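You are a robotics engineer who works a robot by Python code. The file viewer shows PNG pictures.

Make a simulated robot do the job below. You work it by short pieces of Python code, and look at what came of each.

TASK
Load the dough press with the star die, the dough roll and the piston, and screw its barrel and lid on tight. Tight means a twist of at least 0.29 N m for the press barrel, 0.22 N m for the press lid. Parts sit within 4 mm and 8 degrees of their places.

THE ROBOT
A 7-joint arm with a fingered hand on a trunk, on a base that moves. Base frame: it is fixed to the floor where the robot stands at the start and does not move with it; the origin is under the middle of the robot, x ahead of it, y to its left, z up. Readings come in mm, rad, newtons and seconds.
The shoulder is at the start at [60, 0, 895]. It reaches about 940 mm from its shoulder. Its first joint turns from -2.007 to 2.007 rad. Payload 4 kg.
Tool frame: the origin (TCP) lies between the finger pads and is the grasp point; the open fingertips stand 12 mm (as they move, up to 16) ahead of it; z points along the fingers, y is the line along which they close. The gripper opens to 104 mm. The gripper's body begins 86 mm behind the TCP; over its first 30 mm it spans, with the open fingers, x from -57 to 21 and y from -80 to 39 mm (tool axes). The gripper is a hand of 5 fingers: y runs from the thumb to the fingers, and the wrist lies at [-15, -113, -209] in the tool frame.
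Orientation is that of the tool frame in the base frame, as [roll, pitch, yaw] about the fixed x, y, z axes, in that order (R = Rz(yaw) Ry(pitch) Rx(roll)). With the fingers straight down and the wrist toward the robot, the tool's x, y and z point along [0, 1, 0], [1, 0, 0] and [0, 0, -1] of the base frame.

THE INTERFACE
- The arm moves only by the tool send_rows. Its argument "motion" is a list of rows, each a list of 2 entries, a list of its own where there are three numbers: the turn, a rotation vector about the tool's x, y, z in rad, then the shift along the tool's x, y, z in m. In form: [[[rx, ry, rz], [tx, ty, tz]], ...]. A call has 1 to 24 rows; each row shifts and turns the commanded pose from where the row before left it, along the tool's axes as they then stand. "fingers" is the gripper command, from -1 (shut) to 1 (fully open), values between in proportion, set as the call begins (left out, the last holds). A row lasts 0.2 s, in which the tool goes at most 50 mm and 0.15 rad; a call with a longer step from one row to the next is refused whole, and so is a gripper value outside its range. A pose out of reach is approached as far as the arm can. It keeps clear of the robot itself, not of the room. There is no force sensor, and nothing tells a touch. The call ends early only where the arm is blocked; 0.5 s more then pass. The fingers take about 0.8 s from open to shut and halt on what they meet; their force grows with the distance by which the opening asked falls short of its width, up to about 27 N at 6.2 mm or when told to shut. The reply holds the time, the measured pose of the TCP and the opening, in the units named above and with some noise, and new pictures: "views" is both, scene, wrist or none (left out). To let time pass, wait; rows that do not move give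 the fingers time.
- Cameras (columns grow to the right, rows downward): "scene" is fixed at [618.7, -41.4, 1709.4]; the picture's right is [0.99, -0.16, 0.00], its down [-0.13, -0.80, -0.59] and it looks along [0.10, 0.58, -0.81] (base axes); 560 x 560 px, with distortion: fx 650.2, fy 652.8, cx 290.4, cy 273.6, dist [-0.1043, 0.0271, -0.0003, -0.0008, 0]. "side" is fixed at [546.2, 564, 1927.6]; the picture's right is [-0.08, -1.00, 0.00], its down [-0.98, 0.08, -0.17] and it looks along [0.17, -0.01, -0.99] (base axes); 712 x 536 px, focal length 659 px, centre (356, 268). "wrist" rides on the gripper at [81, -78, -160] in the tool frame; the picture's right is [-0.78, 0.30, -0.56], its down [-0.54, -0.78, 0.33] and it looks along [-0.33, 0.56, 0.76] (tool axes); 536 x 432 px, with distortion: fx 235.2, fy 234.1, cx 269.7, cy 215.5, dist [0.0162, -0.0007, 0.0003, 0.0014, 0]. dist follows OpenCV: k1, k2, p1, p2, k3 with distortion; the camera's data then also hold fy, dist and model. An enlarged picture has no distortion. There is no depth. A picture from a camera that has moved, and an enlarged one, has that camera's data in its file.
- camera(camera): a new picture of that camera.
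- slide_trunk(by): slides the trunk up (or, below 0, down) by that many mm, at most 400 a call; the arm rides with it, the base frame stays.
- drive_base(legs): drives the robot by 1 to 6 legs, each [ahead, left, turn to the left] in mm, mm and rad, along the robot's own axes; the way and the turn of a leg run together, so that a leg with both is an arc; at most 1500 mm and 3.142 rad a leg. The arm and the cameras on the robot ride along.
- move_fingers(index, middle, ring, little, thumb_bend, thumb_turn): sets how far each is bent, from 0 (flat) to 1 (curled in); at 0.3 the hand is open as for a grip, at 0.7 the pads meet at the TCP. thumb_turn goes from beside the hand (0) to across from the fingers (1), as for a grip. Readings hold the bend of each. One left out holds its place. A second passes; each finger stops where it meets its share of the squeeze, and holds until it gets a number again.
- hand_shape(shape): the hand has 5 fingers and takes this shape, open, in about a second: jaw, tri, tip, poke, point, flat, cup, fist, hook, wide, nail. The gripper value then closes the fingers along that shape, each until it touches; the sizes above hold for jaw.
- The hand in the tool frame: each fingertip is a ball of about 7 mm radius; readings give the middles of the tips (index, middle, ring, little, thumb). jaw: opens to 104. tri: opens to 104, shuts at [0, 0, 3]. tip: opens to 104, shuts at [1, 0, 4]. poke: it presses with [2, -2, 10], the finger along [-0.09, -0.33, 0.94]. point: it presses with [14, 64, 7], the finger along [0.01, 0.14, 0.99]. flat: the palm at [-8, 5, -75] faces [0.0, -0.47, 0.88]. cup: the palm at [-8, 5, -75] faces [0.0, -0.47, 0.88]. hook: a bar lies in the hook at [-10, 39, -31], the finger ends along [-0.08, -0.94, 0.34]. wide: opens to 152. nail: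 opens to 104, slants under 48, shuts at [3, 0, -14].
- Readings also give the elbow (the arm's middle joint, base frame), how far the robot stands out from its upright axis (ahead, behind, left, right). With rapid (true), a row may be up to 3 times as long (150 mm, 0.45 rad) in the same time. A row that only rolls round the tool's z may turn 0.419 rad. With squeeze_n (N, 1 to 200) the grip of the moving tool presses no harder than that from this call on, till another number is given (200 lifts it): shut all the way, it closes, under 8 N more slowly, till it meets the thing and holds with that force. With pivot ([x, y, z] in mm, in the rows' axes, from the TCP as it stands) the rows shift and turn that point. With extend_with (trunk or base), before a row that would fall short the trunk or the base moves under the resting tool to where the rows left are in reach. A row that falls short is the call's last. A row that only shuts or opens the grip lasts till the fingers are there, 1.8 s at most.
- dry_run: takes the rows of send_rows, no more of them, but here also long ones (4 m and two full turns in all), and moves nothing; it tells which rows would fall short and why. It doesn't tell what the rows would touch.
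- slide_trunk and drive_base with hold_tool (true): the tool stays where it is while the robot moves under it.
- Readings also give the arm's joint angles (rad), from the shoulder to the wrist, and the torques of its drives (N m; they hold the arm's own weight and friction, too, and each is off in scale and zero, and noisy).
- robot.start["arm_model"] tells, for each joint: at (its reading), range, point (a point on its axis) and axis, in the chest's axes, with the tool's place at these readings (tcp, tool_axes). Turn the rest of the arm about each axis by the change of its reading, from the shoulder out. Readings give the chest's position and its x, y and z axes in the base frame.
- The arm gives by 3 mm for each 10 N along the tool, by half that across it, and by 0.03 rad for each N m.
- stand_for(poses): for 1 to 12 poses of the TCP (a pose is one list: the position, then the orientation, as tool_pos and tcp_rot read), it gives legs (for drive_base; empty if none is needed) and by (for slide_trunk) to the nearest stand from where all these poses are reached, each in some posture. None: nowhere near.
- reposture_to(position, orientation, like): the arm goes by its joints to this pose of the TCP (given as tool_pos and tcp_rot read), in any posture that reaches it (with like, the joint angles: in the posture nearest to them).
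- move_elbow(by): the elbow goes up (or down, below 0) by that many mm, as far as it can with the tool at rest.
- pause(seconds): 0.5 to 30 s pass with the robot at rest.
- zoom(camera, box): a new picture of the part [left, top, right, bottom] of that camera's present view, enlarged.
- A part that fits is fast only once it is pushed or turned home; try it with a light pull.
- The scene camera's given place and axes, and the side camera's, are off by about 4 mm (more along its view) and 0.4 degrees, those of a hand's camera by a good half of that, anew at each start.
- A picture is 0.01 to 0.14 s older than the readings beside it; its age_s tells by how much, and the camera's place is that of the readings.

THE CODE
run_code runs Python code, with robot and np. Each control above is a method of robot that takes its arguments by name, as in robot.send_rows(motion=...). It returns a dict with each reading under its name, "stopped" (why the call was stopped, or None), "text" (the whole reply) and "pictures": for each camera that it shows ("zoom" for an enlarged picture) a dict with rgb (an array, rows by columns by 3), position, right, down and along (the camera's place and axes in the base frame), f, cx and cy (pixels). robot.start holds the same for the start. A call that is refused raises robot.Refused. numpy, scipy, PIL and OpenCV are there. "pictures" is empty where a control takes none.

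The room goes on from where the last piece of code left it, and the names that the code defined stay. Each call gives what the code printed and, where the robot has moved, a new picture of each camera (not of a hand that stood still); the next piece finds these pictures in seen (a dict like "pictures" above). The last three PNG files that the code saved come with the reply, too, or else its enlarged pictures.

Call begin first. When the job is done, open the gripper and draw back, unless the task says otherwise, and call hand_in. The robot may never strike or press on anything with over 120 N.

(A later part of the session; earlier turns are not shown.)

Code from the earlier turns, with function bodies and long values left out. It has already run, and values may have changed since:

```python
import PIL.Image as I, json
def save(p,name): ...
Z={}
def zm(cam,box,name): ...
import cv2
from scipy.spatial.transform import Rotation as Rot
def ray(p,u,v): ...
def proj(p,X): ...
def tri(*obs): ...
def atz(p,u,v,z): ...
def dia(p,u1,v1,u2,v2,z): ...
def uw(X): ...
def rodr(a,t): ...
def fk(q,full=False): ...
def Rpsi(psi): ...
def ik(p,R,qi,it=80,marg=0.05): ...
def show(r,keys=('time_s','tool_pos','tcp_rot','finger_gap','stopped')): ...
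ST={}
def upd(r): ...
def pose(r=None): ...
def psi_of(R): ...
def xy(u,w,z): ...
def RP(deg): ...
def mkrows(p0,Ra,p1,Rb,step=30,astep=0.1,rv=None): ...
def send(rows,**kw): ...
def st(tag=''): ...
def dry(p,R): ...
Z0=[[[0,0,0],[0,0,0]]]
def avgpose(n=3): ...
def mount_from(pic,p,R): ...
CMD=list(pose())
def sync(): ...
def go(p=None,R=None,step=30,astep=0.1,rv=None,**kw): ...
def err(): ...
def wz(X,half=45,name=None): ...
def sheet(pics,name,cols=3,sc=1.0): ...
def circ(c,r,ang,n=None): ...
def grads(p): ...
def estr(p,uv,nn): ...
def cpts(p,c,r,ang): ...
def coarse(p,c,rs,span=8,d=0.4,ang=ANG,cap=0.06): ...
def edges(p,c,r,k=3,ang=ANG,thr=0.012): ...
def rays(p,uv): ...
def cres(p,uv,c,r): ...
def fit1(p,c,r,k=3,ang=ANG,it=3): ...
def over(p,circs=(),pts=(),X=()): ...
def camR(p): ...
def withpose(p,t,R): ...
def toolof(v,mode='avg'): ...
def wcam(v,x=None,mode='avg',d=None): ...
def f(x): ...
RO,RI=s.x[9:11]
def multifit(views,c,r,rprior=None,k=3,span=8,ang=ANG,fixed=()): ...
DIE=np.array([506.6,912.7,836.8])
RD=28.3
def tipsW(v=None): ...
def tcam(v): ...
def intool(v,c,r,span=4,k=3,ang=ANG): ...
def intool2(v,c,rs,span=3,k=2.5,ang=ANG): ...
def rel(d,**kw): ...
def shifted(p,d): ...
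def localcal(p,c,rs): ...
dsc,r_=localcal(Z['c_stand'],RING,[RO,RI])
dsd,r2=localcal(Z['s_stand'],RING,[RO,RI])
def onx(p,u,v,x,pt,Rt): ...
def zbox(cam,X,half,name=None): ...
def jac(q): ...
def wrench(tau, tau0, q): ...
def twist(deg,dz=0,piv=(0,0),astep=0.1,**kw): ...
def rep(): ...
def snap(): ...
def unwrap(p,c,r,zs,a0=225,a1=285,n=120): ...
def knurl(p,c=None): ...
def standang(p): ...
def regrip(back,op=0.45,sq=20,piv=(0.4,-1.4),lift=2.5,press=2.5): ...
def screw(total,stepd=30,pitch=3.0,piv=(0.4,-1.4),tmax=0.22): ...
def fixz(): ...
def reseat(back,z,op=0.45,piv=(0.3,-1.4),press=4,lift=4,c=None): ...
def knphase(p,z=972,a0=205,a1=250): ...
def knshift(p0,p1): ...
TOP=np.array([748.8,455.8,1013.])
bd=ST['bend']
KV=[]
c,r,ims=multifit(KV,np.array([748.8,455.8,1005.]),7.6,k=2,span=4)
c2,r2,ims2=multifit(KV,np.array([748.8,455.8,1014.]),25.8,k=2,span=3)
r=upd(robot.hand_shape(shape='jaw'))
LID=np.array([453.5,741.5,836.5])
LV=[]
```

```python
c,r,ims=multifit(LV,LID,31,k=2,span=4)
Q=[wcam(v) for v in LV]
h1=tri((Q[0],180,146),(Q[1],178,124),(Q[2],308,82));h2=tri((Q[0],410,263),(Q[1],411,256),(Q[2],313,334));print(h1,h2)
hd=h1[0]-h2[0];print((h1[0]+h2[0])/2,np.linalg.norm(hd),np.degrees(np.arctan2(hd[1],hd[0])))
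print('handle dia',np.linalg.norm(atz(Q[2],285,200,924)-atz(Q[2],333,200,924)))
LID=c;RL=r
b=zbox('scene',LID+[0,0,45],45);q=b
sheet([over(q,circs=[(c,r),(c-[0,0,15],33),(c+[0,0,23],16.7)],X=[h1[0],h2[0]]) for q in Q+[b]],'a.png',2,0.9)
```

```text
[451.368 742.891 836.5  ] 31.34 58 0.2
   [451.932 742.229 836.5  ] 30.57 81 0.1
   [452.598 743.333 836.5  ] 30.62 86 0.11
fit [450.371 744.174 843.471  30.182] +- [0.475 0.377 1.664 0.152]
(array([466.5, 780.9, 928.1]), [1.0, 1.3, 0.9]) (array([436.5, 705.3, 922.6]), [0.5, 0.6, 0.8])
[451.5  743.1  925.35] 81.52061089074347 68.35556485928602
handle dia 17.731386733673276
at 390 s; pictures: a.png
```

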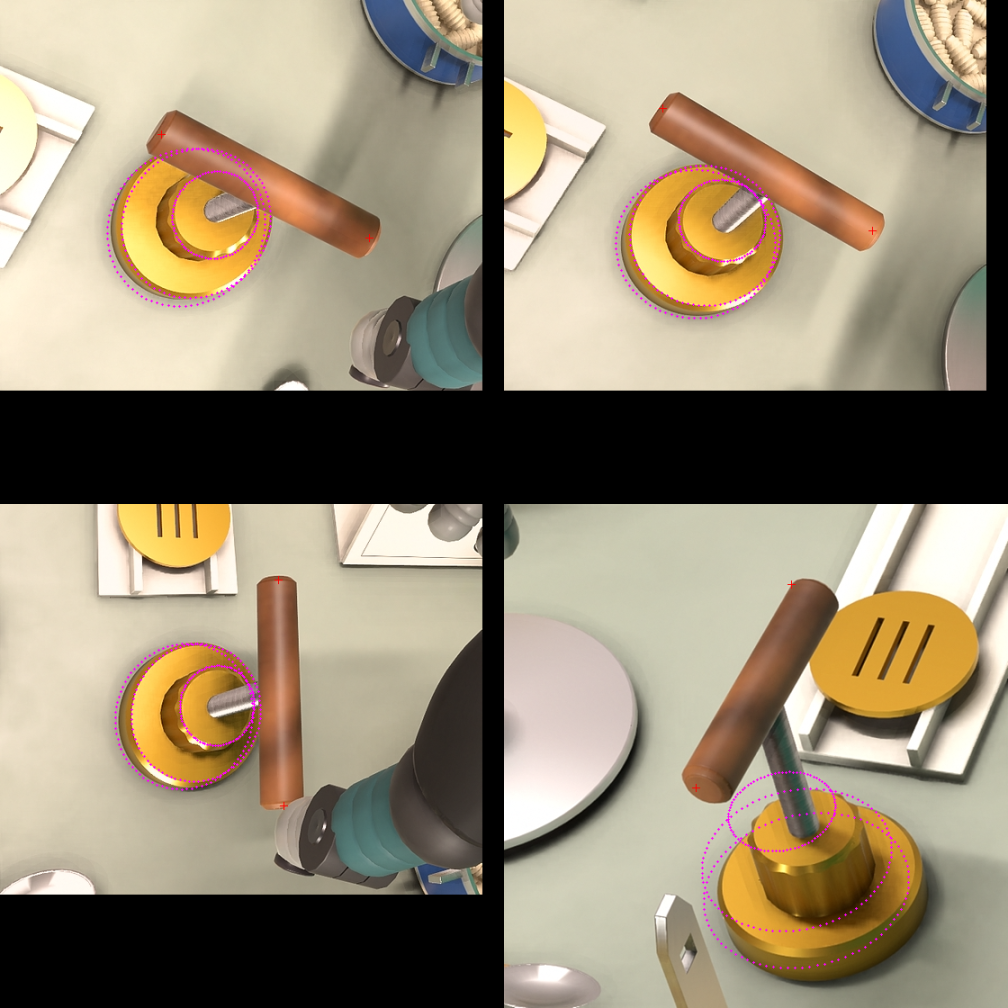

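```python
LID=np.array([452.2,742.7,836.5]);RL=30.6;HC=np.array([452.2,742.7,924.]);R=RP(-22.5)
CMD[0]=CMD[0]+[0.7,-0.3,1.0];CMD[1]=Rot.from_rotvec(np.radians([-0.25,-0.1,-0.05])).as_matrix()@CMD[1]
go(HC+[0,0,80],R,step=20)
upd(robot.hand_shape(shape='tri'))
go(HC+[0,0,32],R,step=10,fingers=-0.1);print(err(),ST['finger_gap'])
a=wz(HC-[0,0,35],70);cl,im=intool2(a,[0,0,119.5],[RL],4,2)
def hline(c,ang=0,r=8.75,L=41):
    d=np.array([np.cos(np.radians(ang)),np.sin(np.radians(ang)),0]);return [np.array(c)+d*t for t in np.linspace(-L,L,9)]
F=np.array([1,-1,-1.]);q=tcam(a)
I.fromarray(cv2.resize(over(q,circs=[(cl*F,RL)],X=[x*F for x in hline(cl-[0,0,87.5])]),None,fx=1.5,fy=1.5)).save('a.png');zbox('scene',HC-[0,0,15],55,'b');
```

```text
(array([-0.2,  1.8, -2.3]), array([0.03, 0.08, 0.11])) 46.3
in tool [ -0.67   0.39 118.04] n 88 sd 0.09
at 395 s; pictures: scene, wrist, side, a.png, b.png
```

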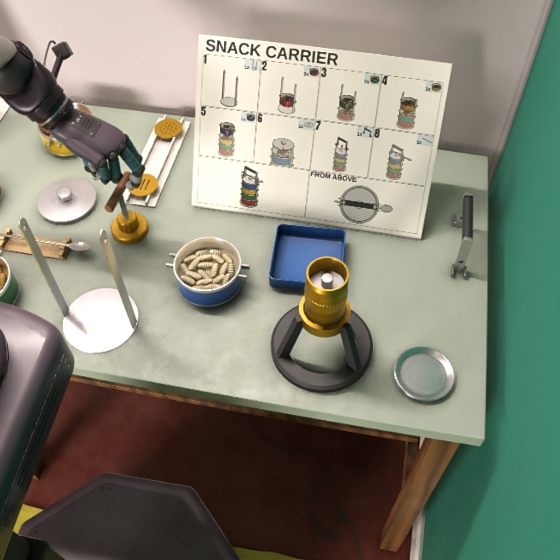

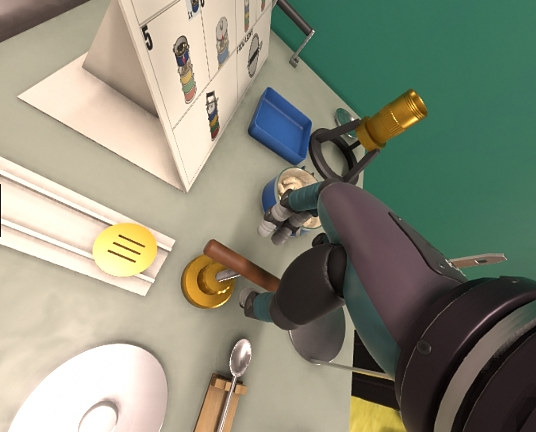

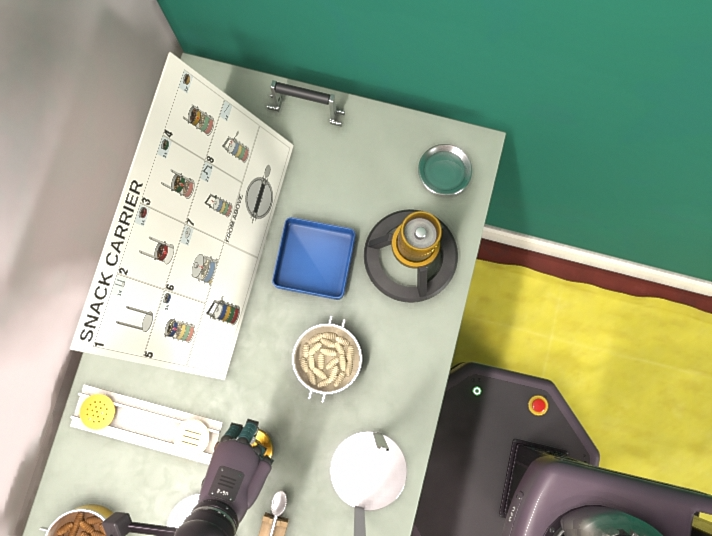

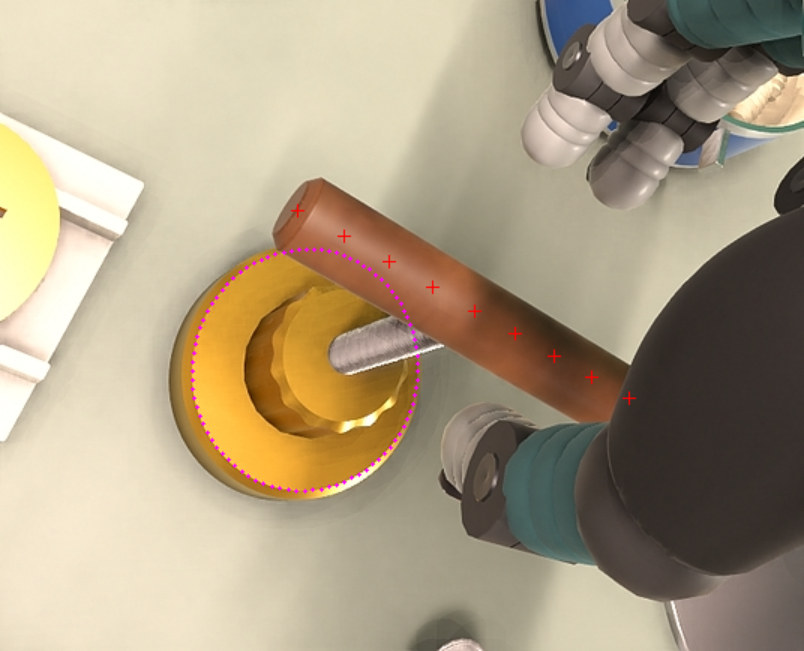

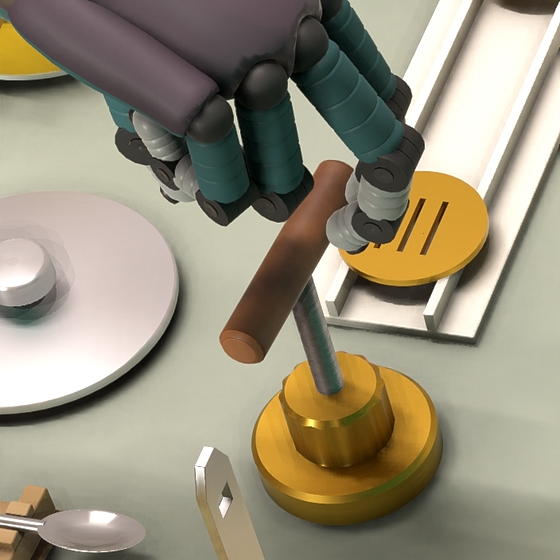

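```python
rel([-0.7,1.2,27.5],step=6);print(err())
a=wz(HC-[0,0,35],70);cl,im=intool2(a,[0,-1,90.5],[RL],3,2)
send(Z0*3,fingers=-0.5,squeeze_n=6)
r=send(Z0*6,fingers=-1,squeeze_n=6);print(r['finger_gap'],r['fingertips'])
r=send(Z0*4,fingers=-1,squeeze_n=15);print(r['finger_gap'],r['fingertips'])
a=wz(HC-[0,0,35],70);cl,im1=intool2(a,cl,[RL],3,2)
rel([0,0,-15],step=4);print(ST['finger_gap'],ST['fingertips'],ST['joint torques'])
a=wz(HC-[0,0,20],70);cl,im2=intool2(a,cl,[RL],4,2)
sheet([im1,im2],'a.png',2);zbox('scene',HC-[0,0,15],55,'b');
```

```text
(array([-0.9,  2.3,  0.1]), array([0.03, 0.08, 0.11]))
in tool [ 2.99 -2.92 90.13] n 54 sd 0.16
9.6 [[8.1, 12.7, 4.5], [-7.9, 11.3, 4.8], [-24.7, -5.8, -63.8], [-36.7, -6.7, -69.6], [-0.1, -12.7, 3.2]]
9.1 [[8.3, 12.2, 4.3], [-9.0, 11.5, 4.2], [-24.5, -3.3, -64.9], [-36.7, -6.7, -69.6], [0.5, -12.0, 3.5]]
in tool [ 5.34 -5.36 87.47] n 59 sd 0.11
0.0 [[9.1, 5.7, 4.3], [-9.2, 4.6, 3.4], [-25.5, -6.5, -56.3], [-36.9, -7.3, -62.9], [0.0, -6.0, 2.3]] [-0.94, -19.76, -5.02, -4.59, -0.24, 0.15, 0.03]
in tool [ 8.06 -8.2  85.1 ] n 39 sd 0.17
at 402 s; pictures: scene, wrist, side, a.png, b.png
```

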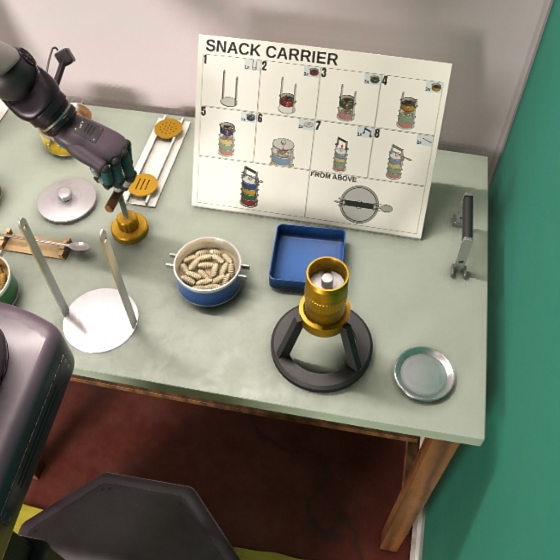

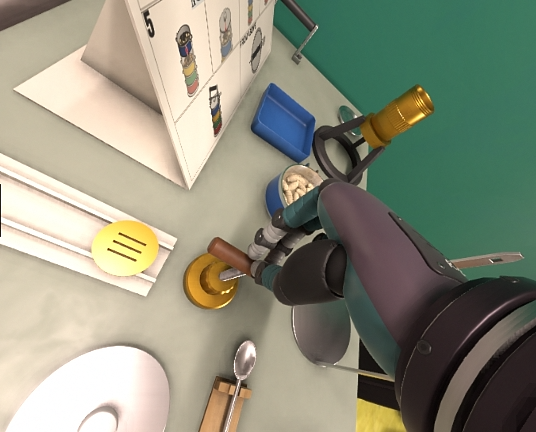

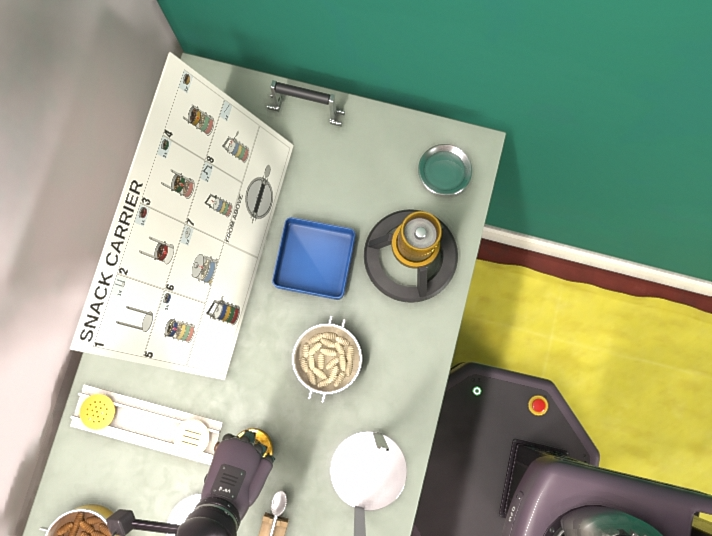

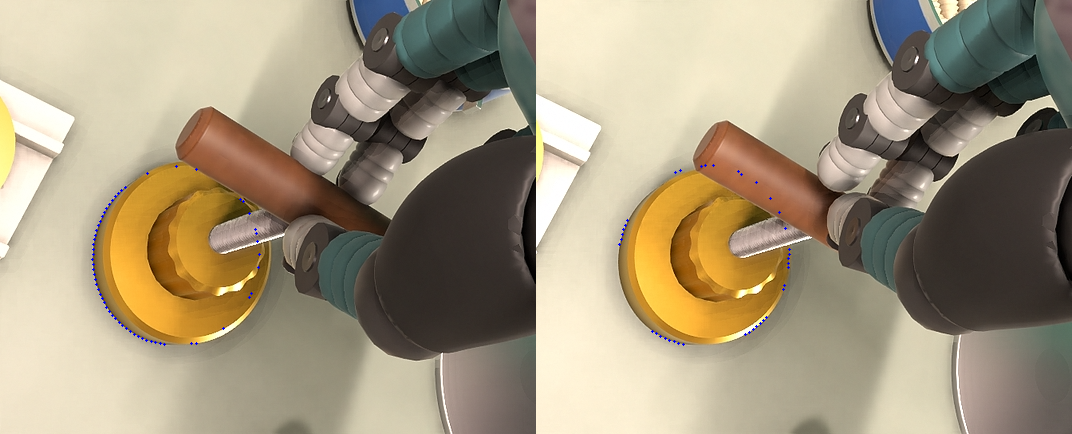

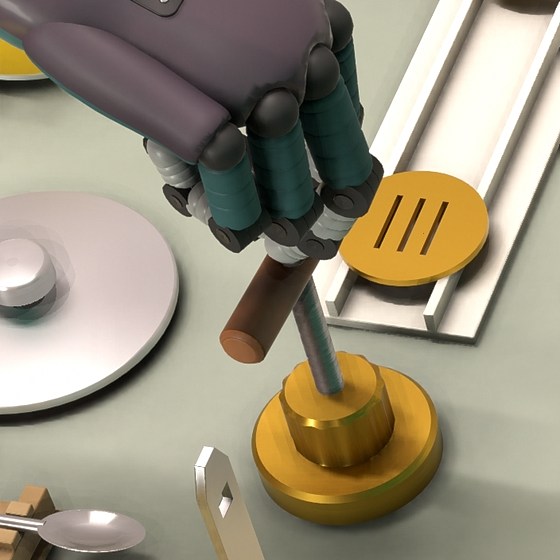

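```python
rel([0,0,-8],step=4);send(Z0*4,fingers=-0.05);st();print(err())
# local calibration of the fixed cameras at the die's old place
dsc2,r_=localcal(Z['c_star'],DIE,[RD]);dsd2,r2=localcal(Z['s_star'],DIE,[RD]);print(dsc,dsc2,r_,dsd,dsd2,r2)
a=wz(HC-[0,0,30],65);b=zbox('scene',HC-[0,0,35],45);b=shifted(b,(dsc2-dsc)*0.75)
q=wcam(a);pts=[HC+np.array([np.cos(np.radians(67.5)),np.sin(np.radians(67.5)),0])*t for t in np.linspace(-41,41,9)]
I.fromarray(cv2.resize(over(q,circs=[(LID,RL)],X=pts),None,fx=2,fy=2)).save('a.png');I.fromarray(cv2.resize(over(b,circs=[(LID,RL)],X=pts),None,fx=1.5,fy=1.5)).save('b.png')
```

```text
t 404.8 p [453.6 742.  950.6] uw [189.5 848.8] psi -22.4 tilt [-0.08  0.03] gap 48.3 elb [  18.7  626.3 1429.4] q [-0.64  0.99 -0.52  1.68 -0.23  0.8   2.11]
(array([ 0.6,  0.4, -0.9]), array([0.03, 0.08, 0.11]))
[-1.092  1.439  0.   ] [-4.584  0.003  0.   ] 28.311293798595845 [3.98  1.667 0.   ] [4.325 1.487 0.   ] 28.48404627582897
at 405 s; pictures: scene, wrist, side, a.png, b.png
```

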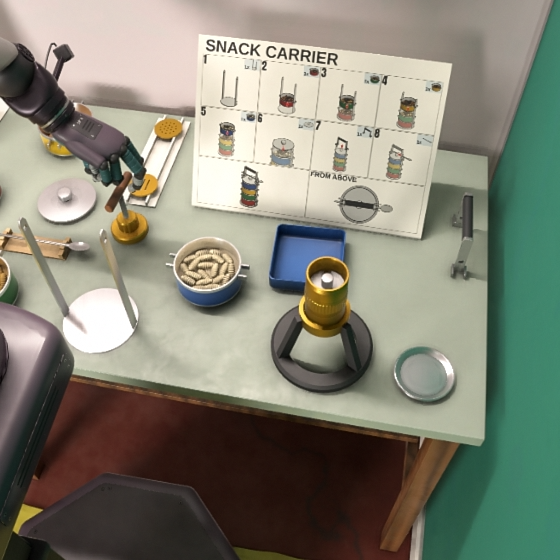

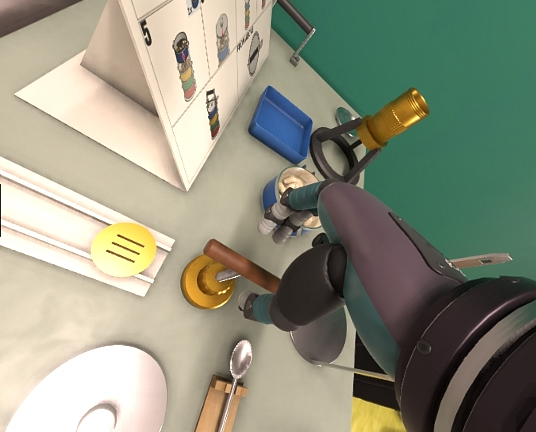

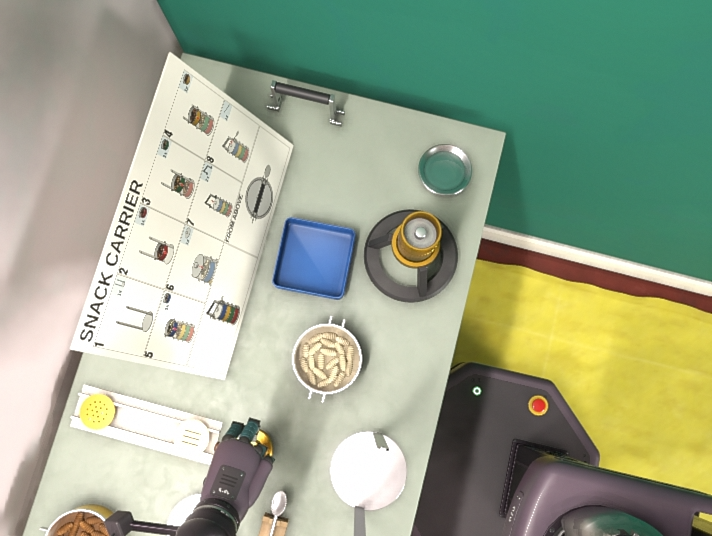

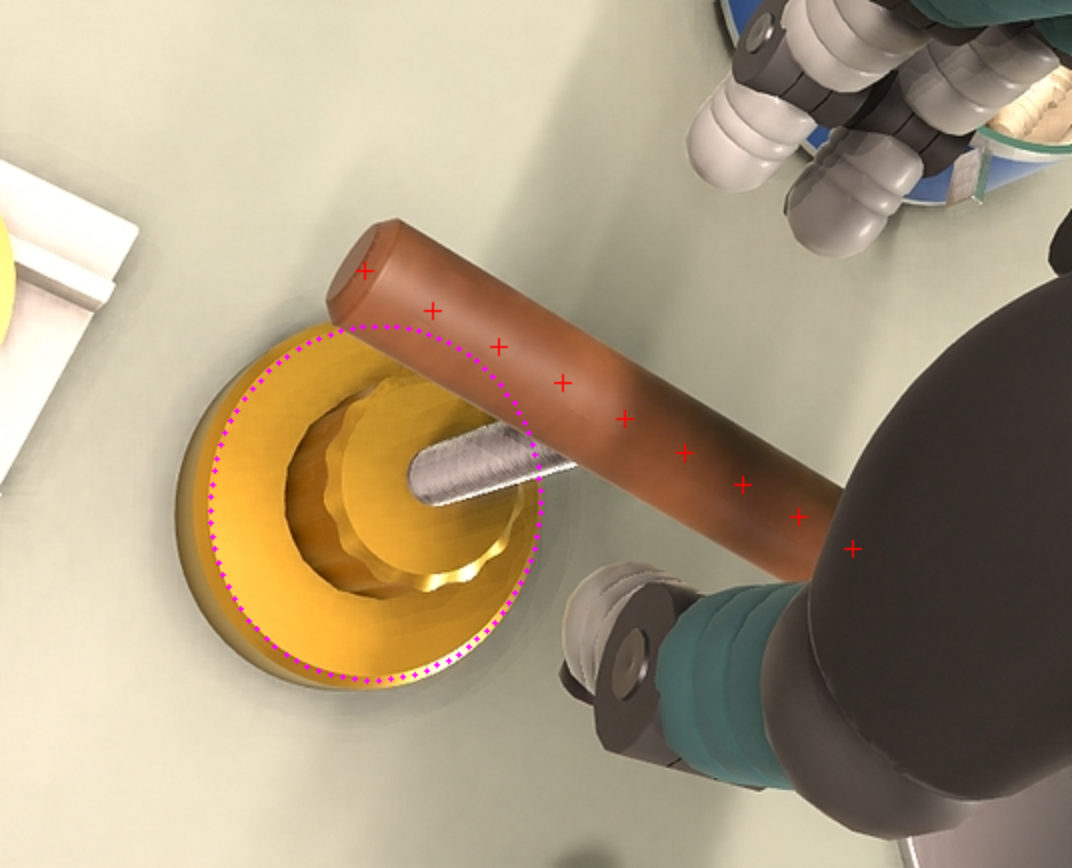

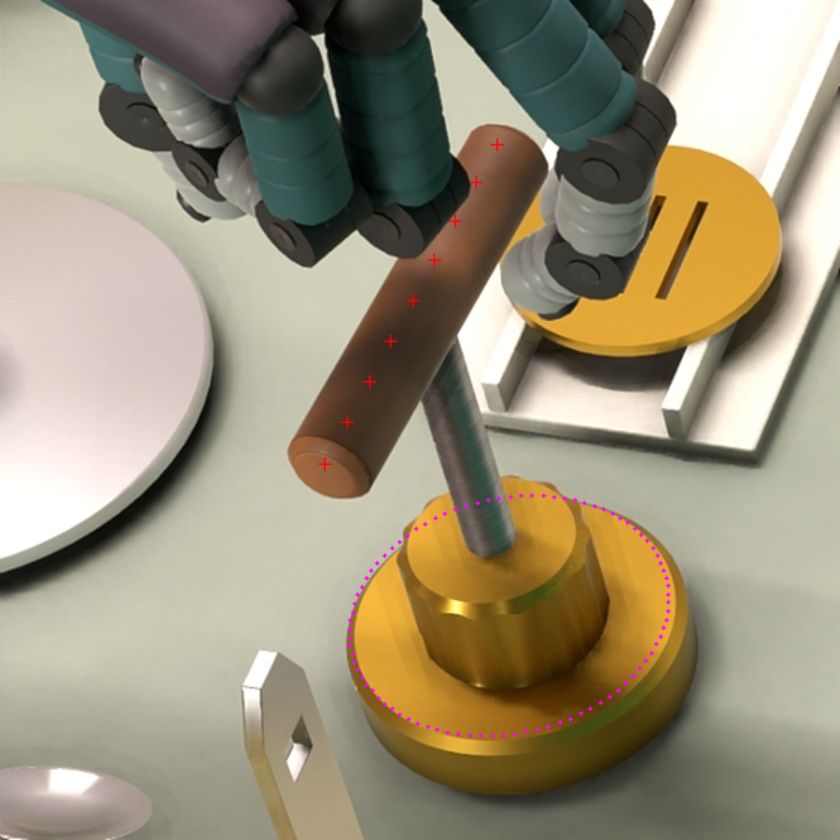

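```python
def lidfit(a,c,span=2.5): return intool2(a,c,[RL],span,1.6)
cl,_=lidfit(a,[0,-1,114])
rel([cl[0],cl[1]+0.5,cl[2]-87.5+0.5],step=5);print(err(),ST['tool_pos'],ST['joint torques'])
a=wz(HC-[0,0,25],60);cl,im=lidfit(a,[0,-0.5,87])
def hov(a,cl):
    q=tcam(a);return over(q,circs=[(cl*F,RL)],X=[x*F for x in hline(cl-[0,0,87.5])]+[np.array(t)*F for t in np.array(ST['fingertips'])[[0,1,4]]])
im=hov(a,cl)
send(Z0*3,fingers=-0.5,squeeze_n=6);print(ST['finger_gap'],ST['fingertips'])
r=send(Z0*6,fingers=-1,squeeze_n=6);print(r['finger_gap'],r['fingertips'],ST['tool_pos'],ST['joint torques'])
a=wz(HC-[0,0,25],60);cl,_=lidfit(a,cl);im1=hov(a,cl)
sheet([im,im1],'a.png',2,1.3);zbox('scene',HC-[0,0,5],35,'b');
```

```text
in tool [  0.08  -0.84 114.52] n 87 sd 0.10
(array([-0.5,  0.6, -0.4]), array([0.03, 0.08, 0.11])) [452.3, 742.4, 923.6] [-0.37, -19.31, -4.58, -4.42, -0.24, 0.1, 0.04]
in tool [ 0.63 -0.43 88.56] n 93 sd 0.08
24.4 [[9.1, 18.2, 3.4], [-9.1, 19.4, 3.7], [-25.6, -7.2, -55.5], [-36.1, -7.8, -61.8], [0.4, -21.7, 3.6]]
11.3 [[8.4, 12.8, 4.2], [-9.6, 13.0, 4.1], [-24.9, -6.3, -64.1], [-37.1, -6.4, -69.4], [0.2, -14.2, 2.4]] [451.5, 742.9, 923.8] [-0.62, -20.5, -5.41, -4.58, -0.4, 0.22, 0.04]
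in tool [ 0.63 -0.26 88.02] n 102 sd 0.09
at 410 s; pictures: scene, wrist, side, a.png, b.png
```

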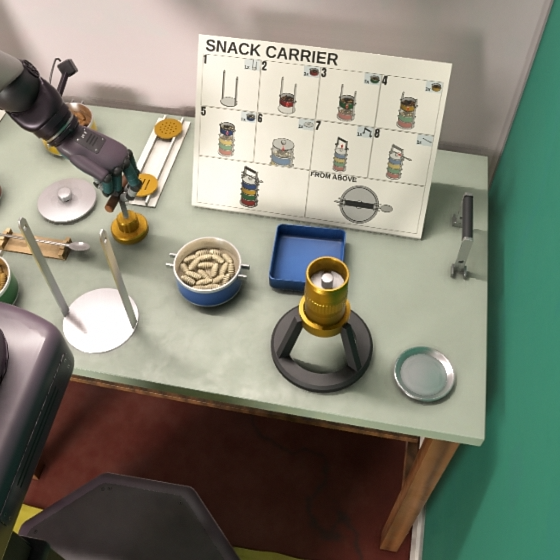

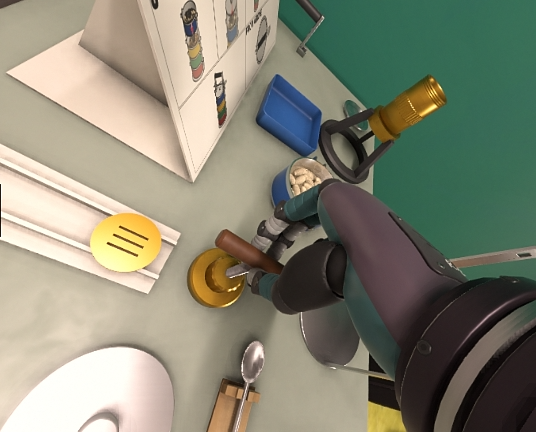

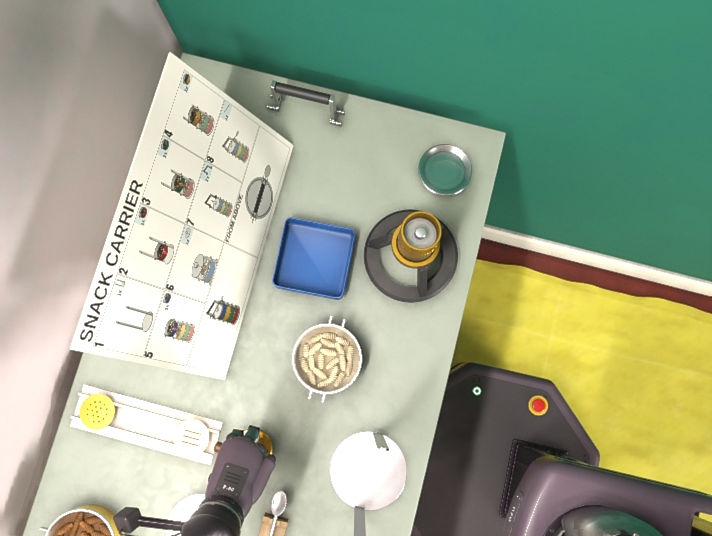

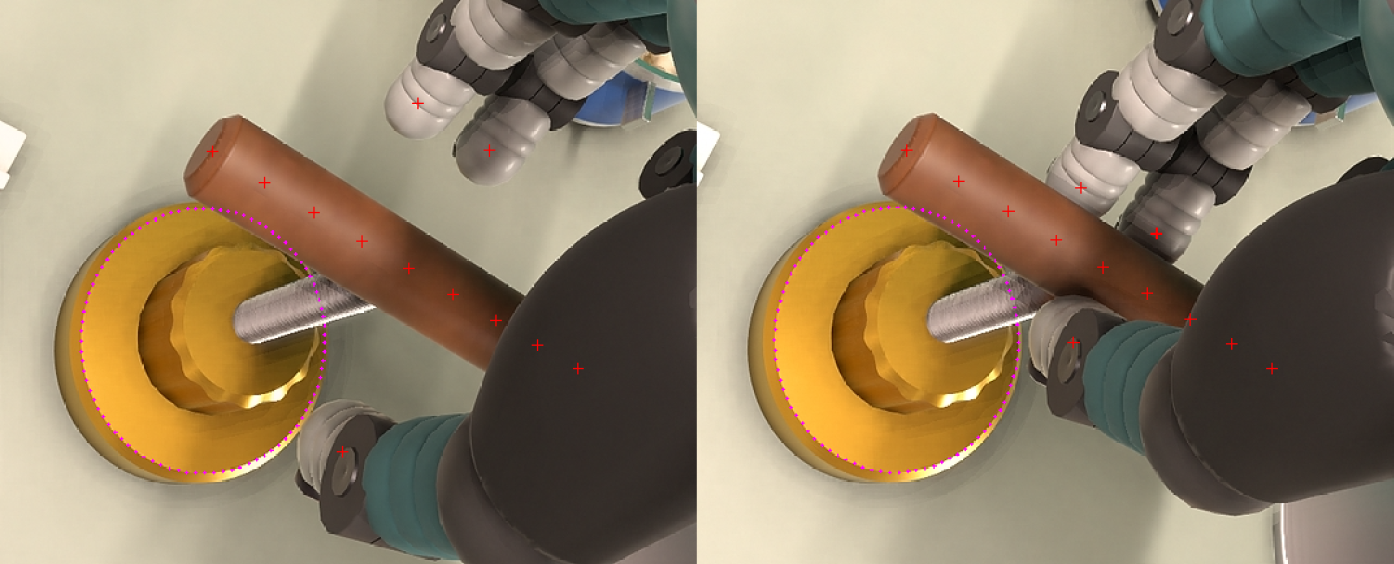

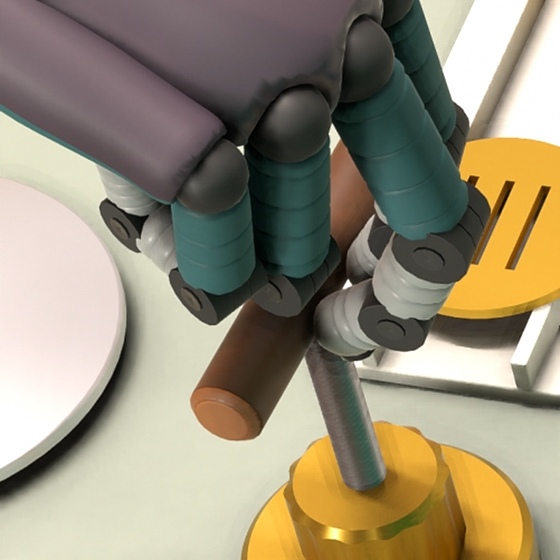

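```python
send(Z0*3,fingers=-0.5,squeeze_n=6)
rel([0.5,0,2.2],step=2)
r=send(Z0*5,fingers=-1,squeeze_n=6);print(r['finger_gap'],r['fingertips'])
r=send(Z0*3,fingers=-1,squeeze_n=12);print(r['finger_gap'],r['fingertips'],ST['joint torques'])
a=wz(HC-[0,0,25],60);cl,_=lidfit(a,cl-[0.5,0,2.2]);im=hov(a,cl)
rel([0,0,-8],step=2);print(ST['finger_gap'],ST['fingertips'],ST['joint torques'])
a=wz(HC-[0,0,17],60);cl,_=lidfit(a,cl);im1=hov(a,cl)
sheet([im,im1],'a.png',2,1.2);zbox('scene',HC-[0,0,35],50,'b');
```

```text
9.7 [[9.5, 12.7, 4.0], [-8.4, 12.8, 3.3], [-24.8, -7.0, -62.9], [-35.8, -8.0, -69.3], [0.0, -12.4, 3.6]]
9.0 [[9.1, 12.3, 4.0], [-7.8, 11.8, 3.4], [-24.9, -5.4, -65.8], [-37.0, -5.7, -70.1], [0.0, -12.4, 3.6]] [-0.44, -20.91, -5.13, -4.82, -0.41, 0.27, 0.02]
in tool [-0.24 -0.37 85.84] n 100 sd 0.09
9.0 [[9.1, 12.3, 4.0], [-7.8, 11.8, 3.4], [-24.9, -5.4, -65.8], [-37.0, -5.7, -70.1], [0.0, -12.4, 3.6]] [-0.67, -21.69, -5.77, -5.17, -0.54, 0.31, -0.01]
in tool [ 0.33 -0.65 86.58] n 99 sd 0.09
at 416 s; pictures: scene, wrist, side, a.png, b.png
```

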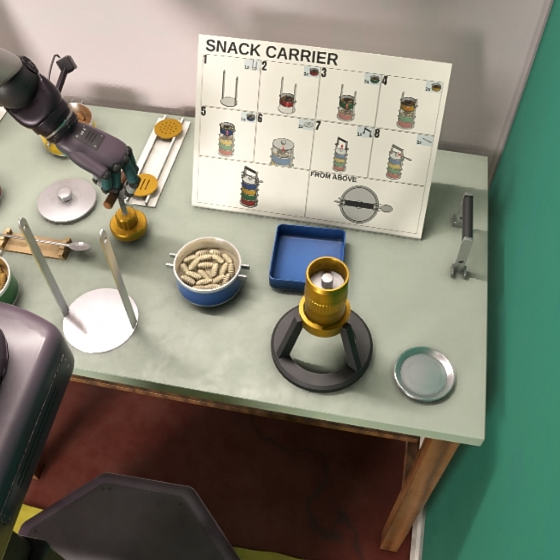

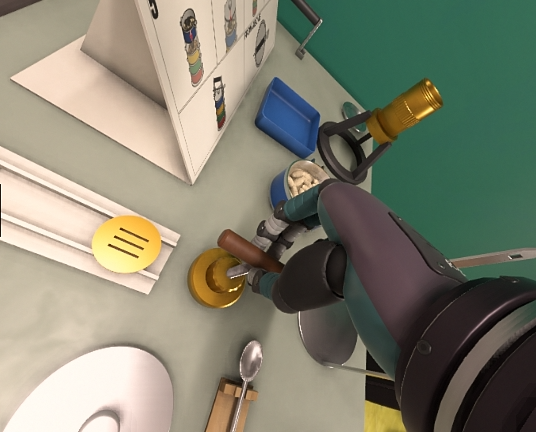

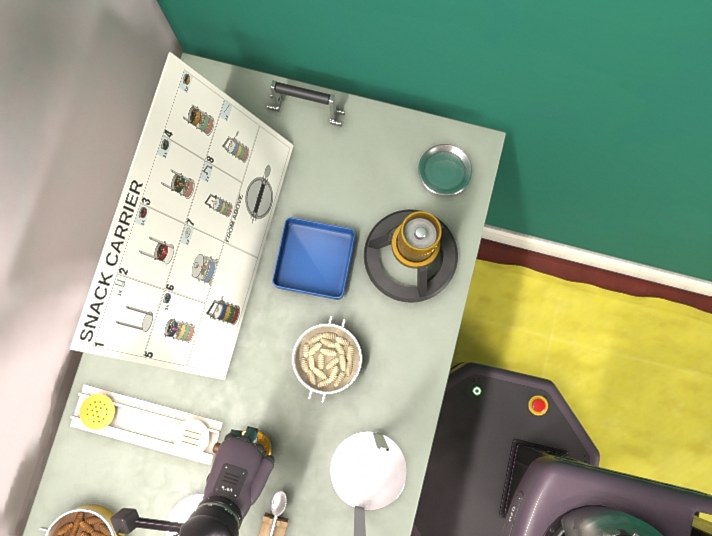

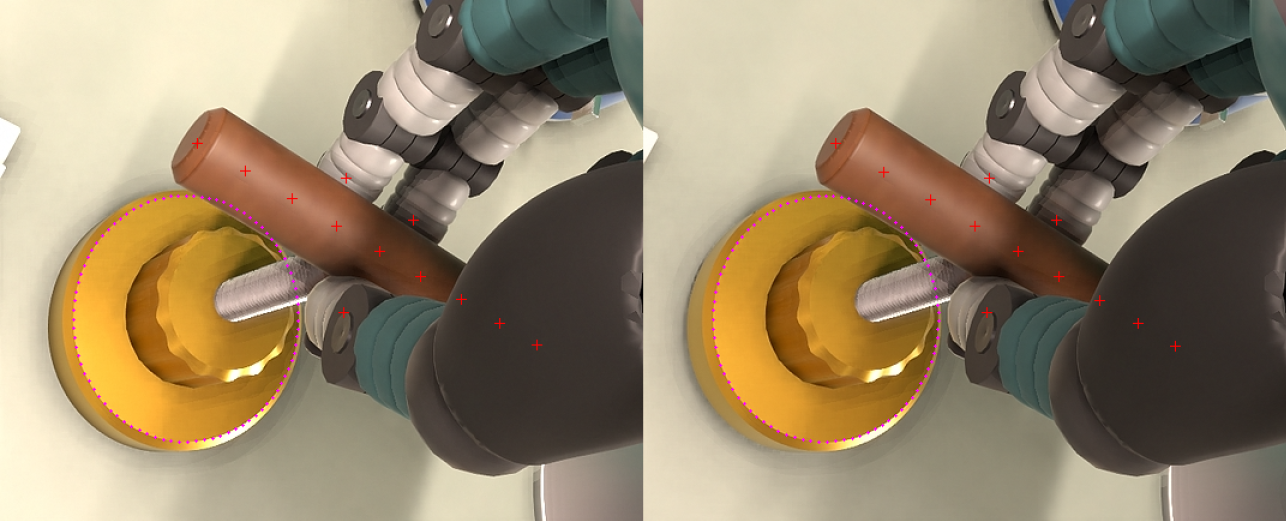

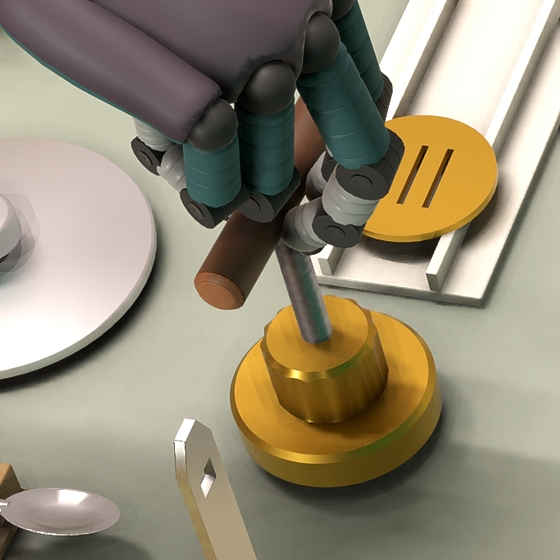

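```python
go(CMD[0]+[0,0,40],step=8)
go(np.r_[CMD[0][:2],1070],step=15);z0=pose()[0][2]
r=upd(robot.slide_trunk(by=110));print(ST['finger_gap'],z0,ST['tool_pos']);CMD[0]=CMD[0]+[0,0,110]
go(xy(400,800,1180),20,step=15,astep=0.08);print(err())
TOP=np.array([748.9,455.9,1014.])
go(TOP+[0,0,160],70,step=15,astep=0.08)
go(TOP+[0,0,135],135,step=10,astep=0.08);st();print(err(),ST['fingertips'])
print(robot.dry_run(motion=[[[0,0,0],[0,0,0.04]]]+[[[0,0,np.radians(15)],[0,0,0]]]*18)['text'])
a=wz(TOP+[0,0,50],60);cl,_=lidfit(a,cl);I.fromarray(hov(a,cl)).save('a.png');zbox('scene',TOP+[0,0,50],60,'b');
```

```text
8.9 1069.1 [453.1, 743.9, 1178.2]
(array([-0.8,  0.7, -2. ]), array([ 0.56,  0.3 , -0.05]))
 t 433.2 p [ 748.4  457.8 1146. ] uw [560.3 675.1] psi 134.7 tilt [-0.27  0.35] gap 8.7 elb [ 425.8  531.8 1578.2] q [ 1.04  0.85 -0.12  1.42 -2.54 -1.36  0.64]
(array([-0.5,  1.9, -3. ]), array([ 0.35,  0.27, -0.33])) [[8.7, 13.2, 4.0], [-9.4, 11.3, 4.0], [-25.6, -3.9, -65.0], [-37.0, -5.7, -70.1], [0.0, -12.4, 3.6]]
every row is in reach
fingertips at the last pose, as now bent (base frame): [[745.0, 442.0, 1102.0], [733.0, 456.0, 1102.0], [734.0, 478.0, 1171.0], [726.0, 488.0, 1176.0], [757.0, 467.0, 1103.0]]
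in tool [-0.89 -2.02 86.23] n 51 sd 0.14
at 433 s; pictures: scene, wrist, side, a.png, b.png
```

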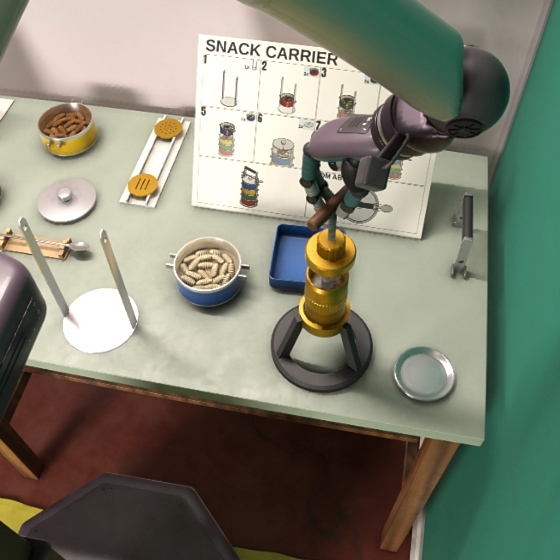

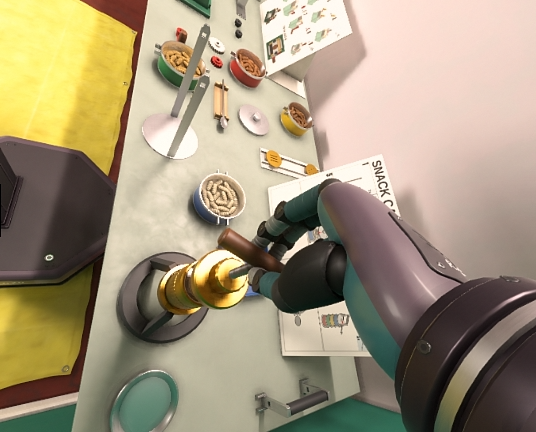

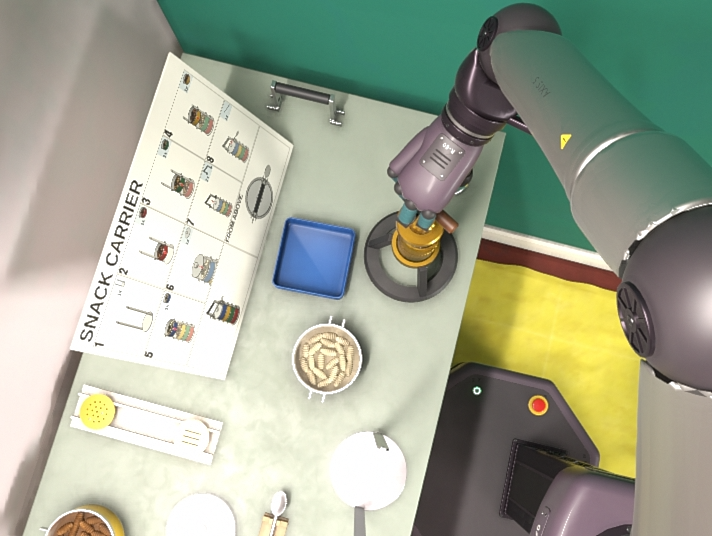

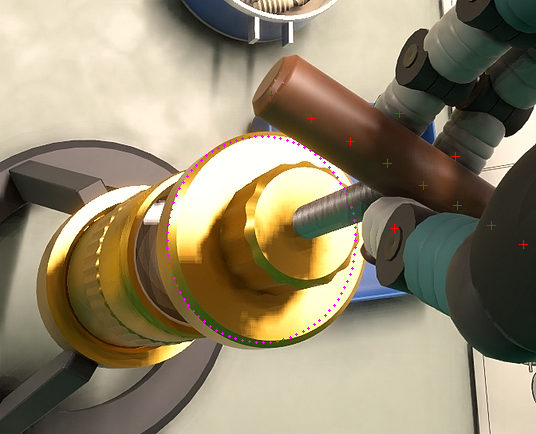

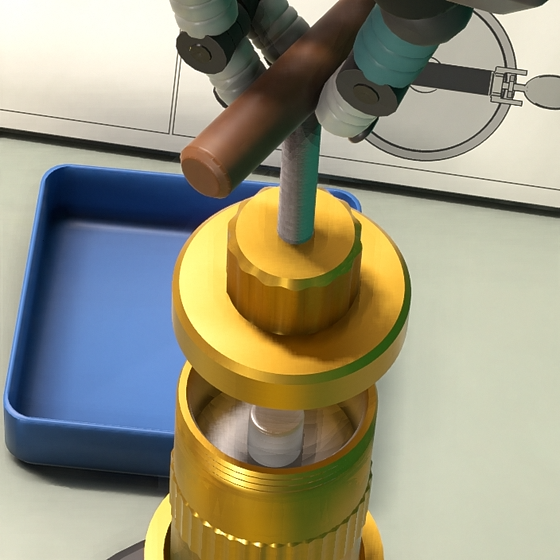

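```python
CMD[0]=CMD[0]+[-0.6,1.3,-2.5];CMD[1]=Rot.from_rotvec(np.radians([0.4,0.25,-0.15])).as_matrix()@CMD[1]
R=RP(30);go(TOP+[0,0,122],R,step=10,astep=0.08)
go(TOP-R@[0.2,-0.6,0]+[0,0,108],R,step=4);print(err(),ST['joint torques'],ST['joint angles'])
def lidviews():
    a=wz(TOP+[0,0,40],55);b=zbox('scene',TOP+[0,0,25],42);s_=zbox('side',TOP+[0,0,15],42);return a,b,s_
a,b,s_=lidviews();cl,_=lidfit(a,[0,-0.6,86.3]);cr,_=intool2(a,[0,-0.6,191.5],[RO],4,2)
pt,Rt=toolof(a);X=pt+Rt@cl;print('lid',X,'ring',pt+Rt@cr)
I.fromarray(cv2.resize(hov(a,cl),None,fx=1.5,fy=1.5)).save('a.png')
for v,n in ((b,'b'),(s_,'c')): I.fromarray(over(v,circs=[(TOP,28.7),(X,RL),(X-[0,0,15],33)],X=[X+[0,0,z] for z in (23,40,60,80)])).save(n+'.png')
```

```text
(array([ 0.9,  0.9, -0.9]), array([-0.3 , -0.28,  0.09])) [-0.75, -16.93, -1.17, -6.36, 0.64, -0.89, 0.03] [0.864, 0.592, -0.199, 2.086, -1.009, -0.309, 0.81]
in tool [-1.73  0.29 85.25] n 87 sd 0.09
in tool [  1.24  -1.84 189.75] n 80 sd 0.09
lid [ 751.853  455.69  1035.512] ring [748.997 456.589 930.99 ]
at 440 s; pictures: scene, wrist, side, a.png, b.png, c.png
```

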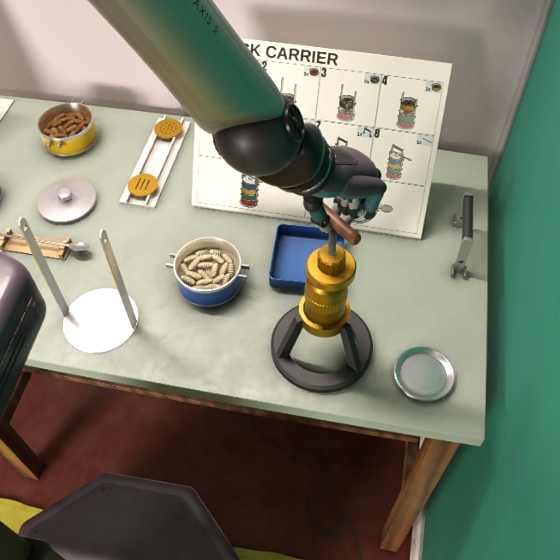

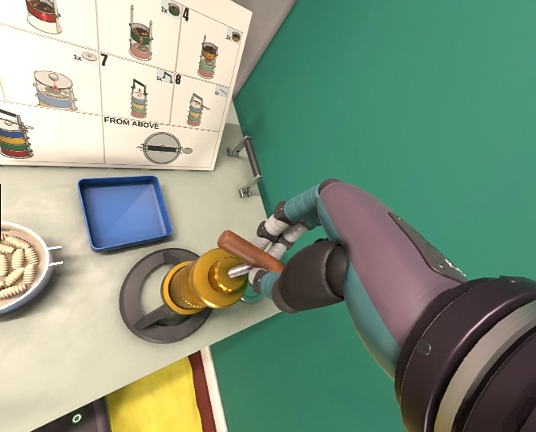

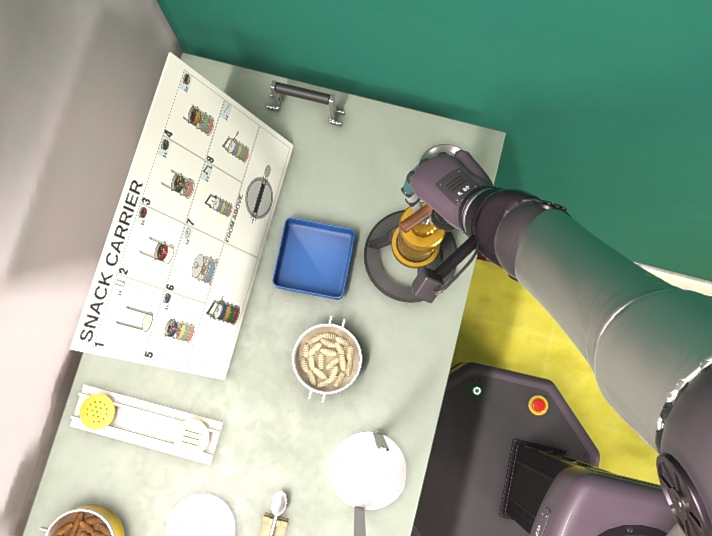

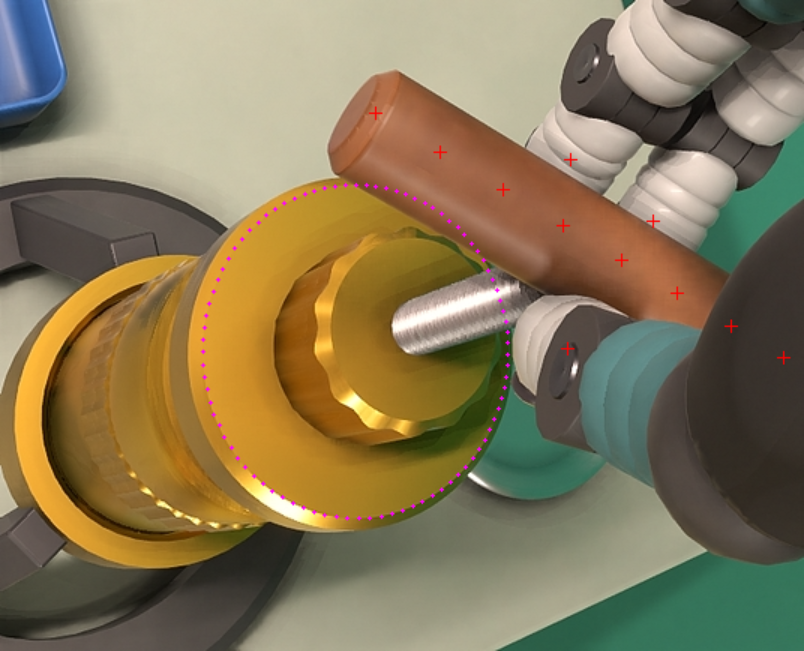

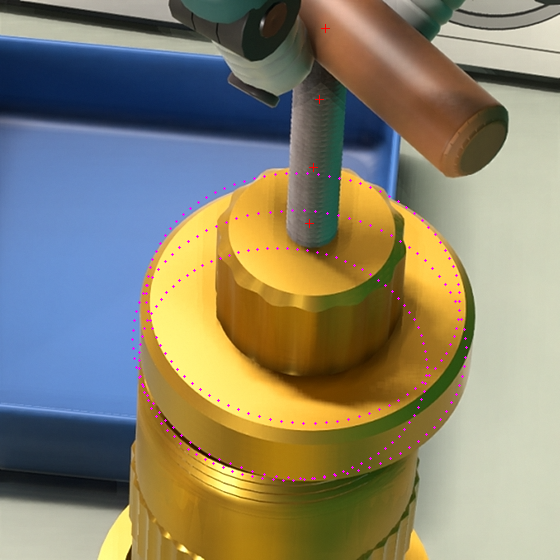

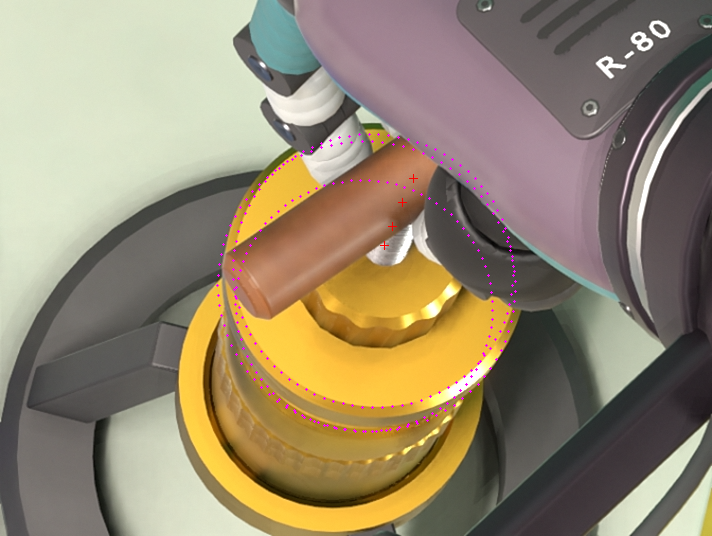

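```python
d=np.array([-2.3,0.6,0]);ax=np.cross([0,0,-1],d)/87.
go(CMD[0]+[-0.6,0,-2],Rot.from_rotvec(ax).as_matrix()@CMD[1],step=1,astep=0.01);print(err(),ST['joint torques'])
def check():
    global cl,cr,X
    a,b,s_=lidviews();cl,_=lidfit(a,cl);cr,_=intool2(a,cr,[RO],4,2)
    pt,Rt=toolof(a);X=pt+Rt@cl;print('lid',X,'ring',pt+Rt@cr,'lid-ring',Rt@(cl-cr))
    for v,n in ((b,'scene'),(s_,'side')):
        try: print(n,fit1(v,coarse(v,X,[RL],2,0.4),RL,1.6)[:2])
        except Exception as e: print(e)
    I.fromarray(cv2.resize(hov(a,cl),None,fx=1.5,fy=1.5)).save('a.png')
    for v,n in ((b,'b'),(s_,'c')): I.fromarray(over(v,circs=[(np.r_[TOP[:2],X[2]],RL)],X=[np.r_[TOP[:2],X[2]+z] for z in (23,40,60,80)])).save(n+'.png')
cr=cr+[-3,2,-2]
check()
```

```text
(array([ 0.9,  0.4, -0.2]), array([ 0.01, -0.38, -0.08])) [-0.17, -16.83, 0.18, -6.52, 0.5, -0.71, 0.07]
in tool [-3.01  0.52 85.46] n 86 sd 0.11
in tool [ -2.06   1.31 187.73] n 74 sd 0.09
lid [ 750.42   454.808 1034.099] ring [748.605 456.77  931.86 ] lid-ring [  1.815  -1.962 102.239]
scene (array([ 751.13 ,  452.906, 1034.099]), np.float64(30.814979649399966))
side (array([ 751.029,  454.314, 1034.099]), np.float64(30.86357851616999))
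at 440 s; pictures: scene, wrist, side, a.png, b.png, c.png
```

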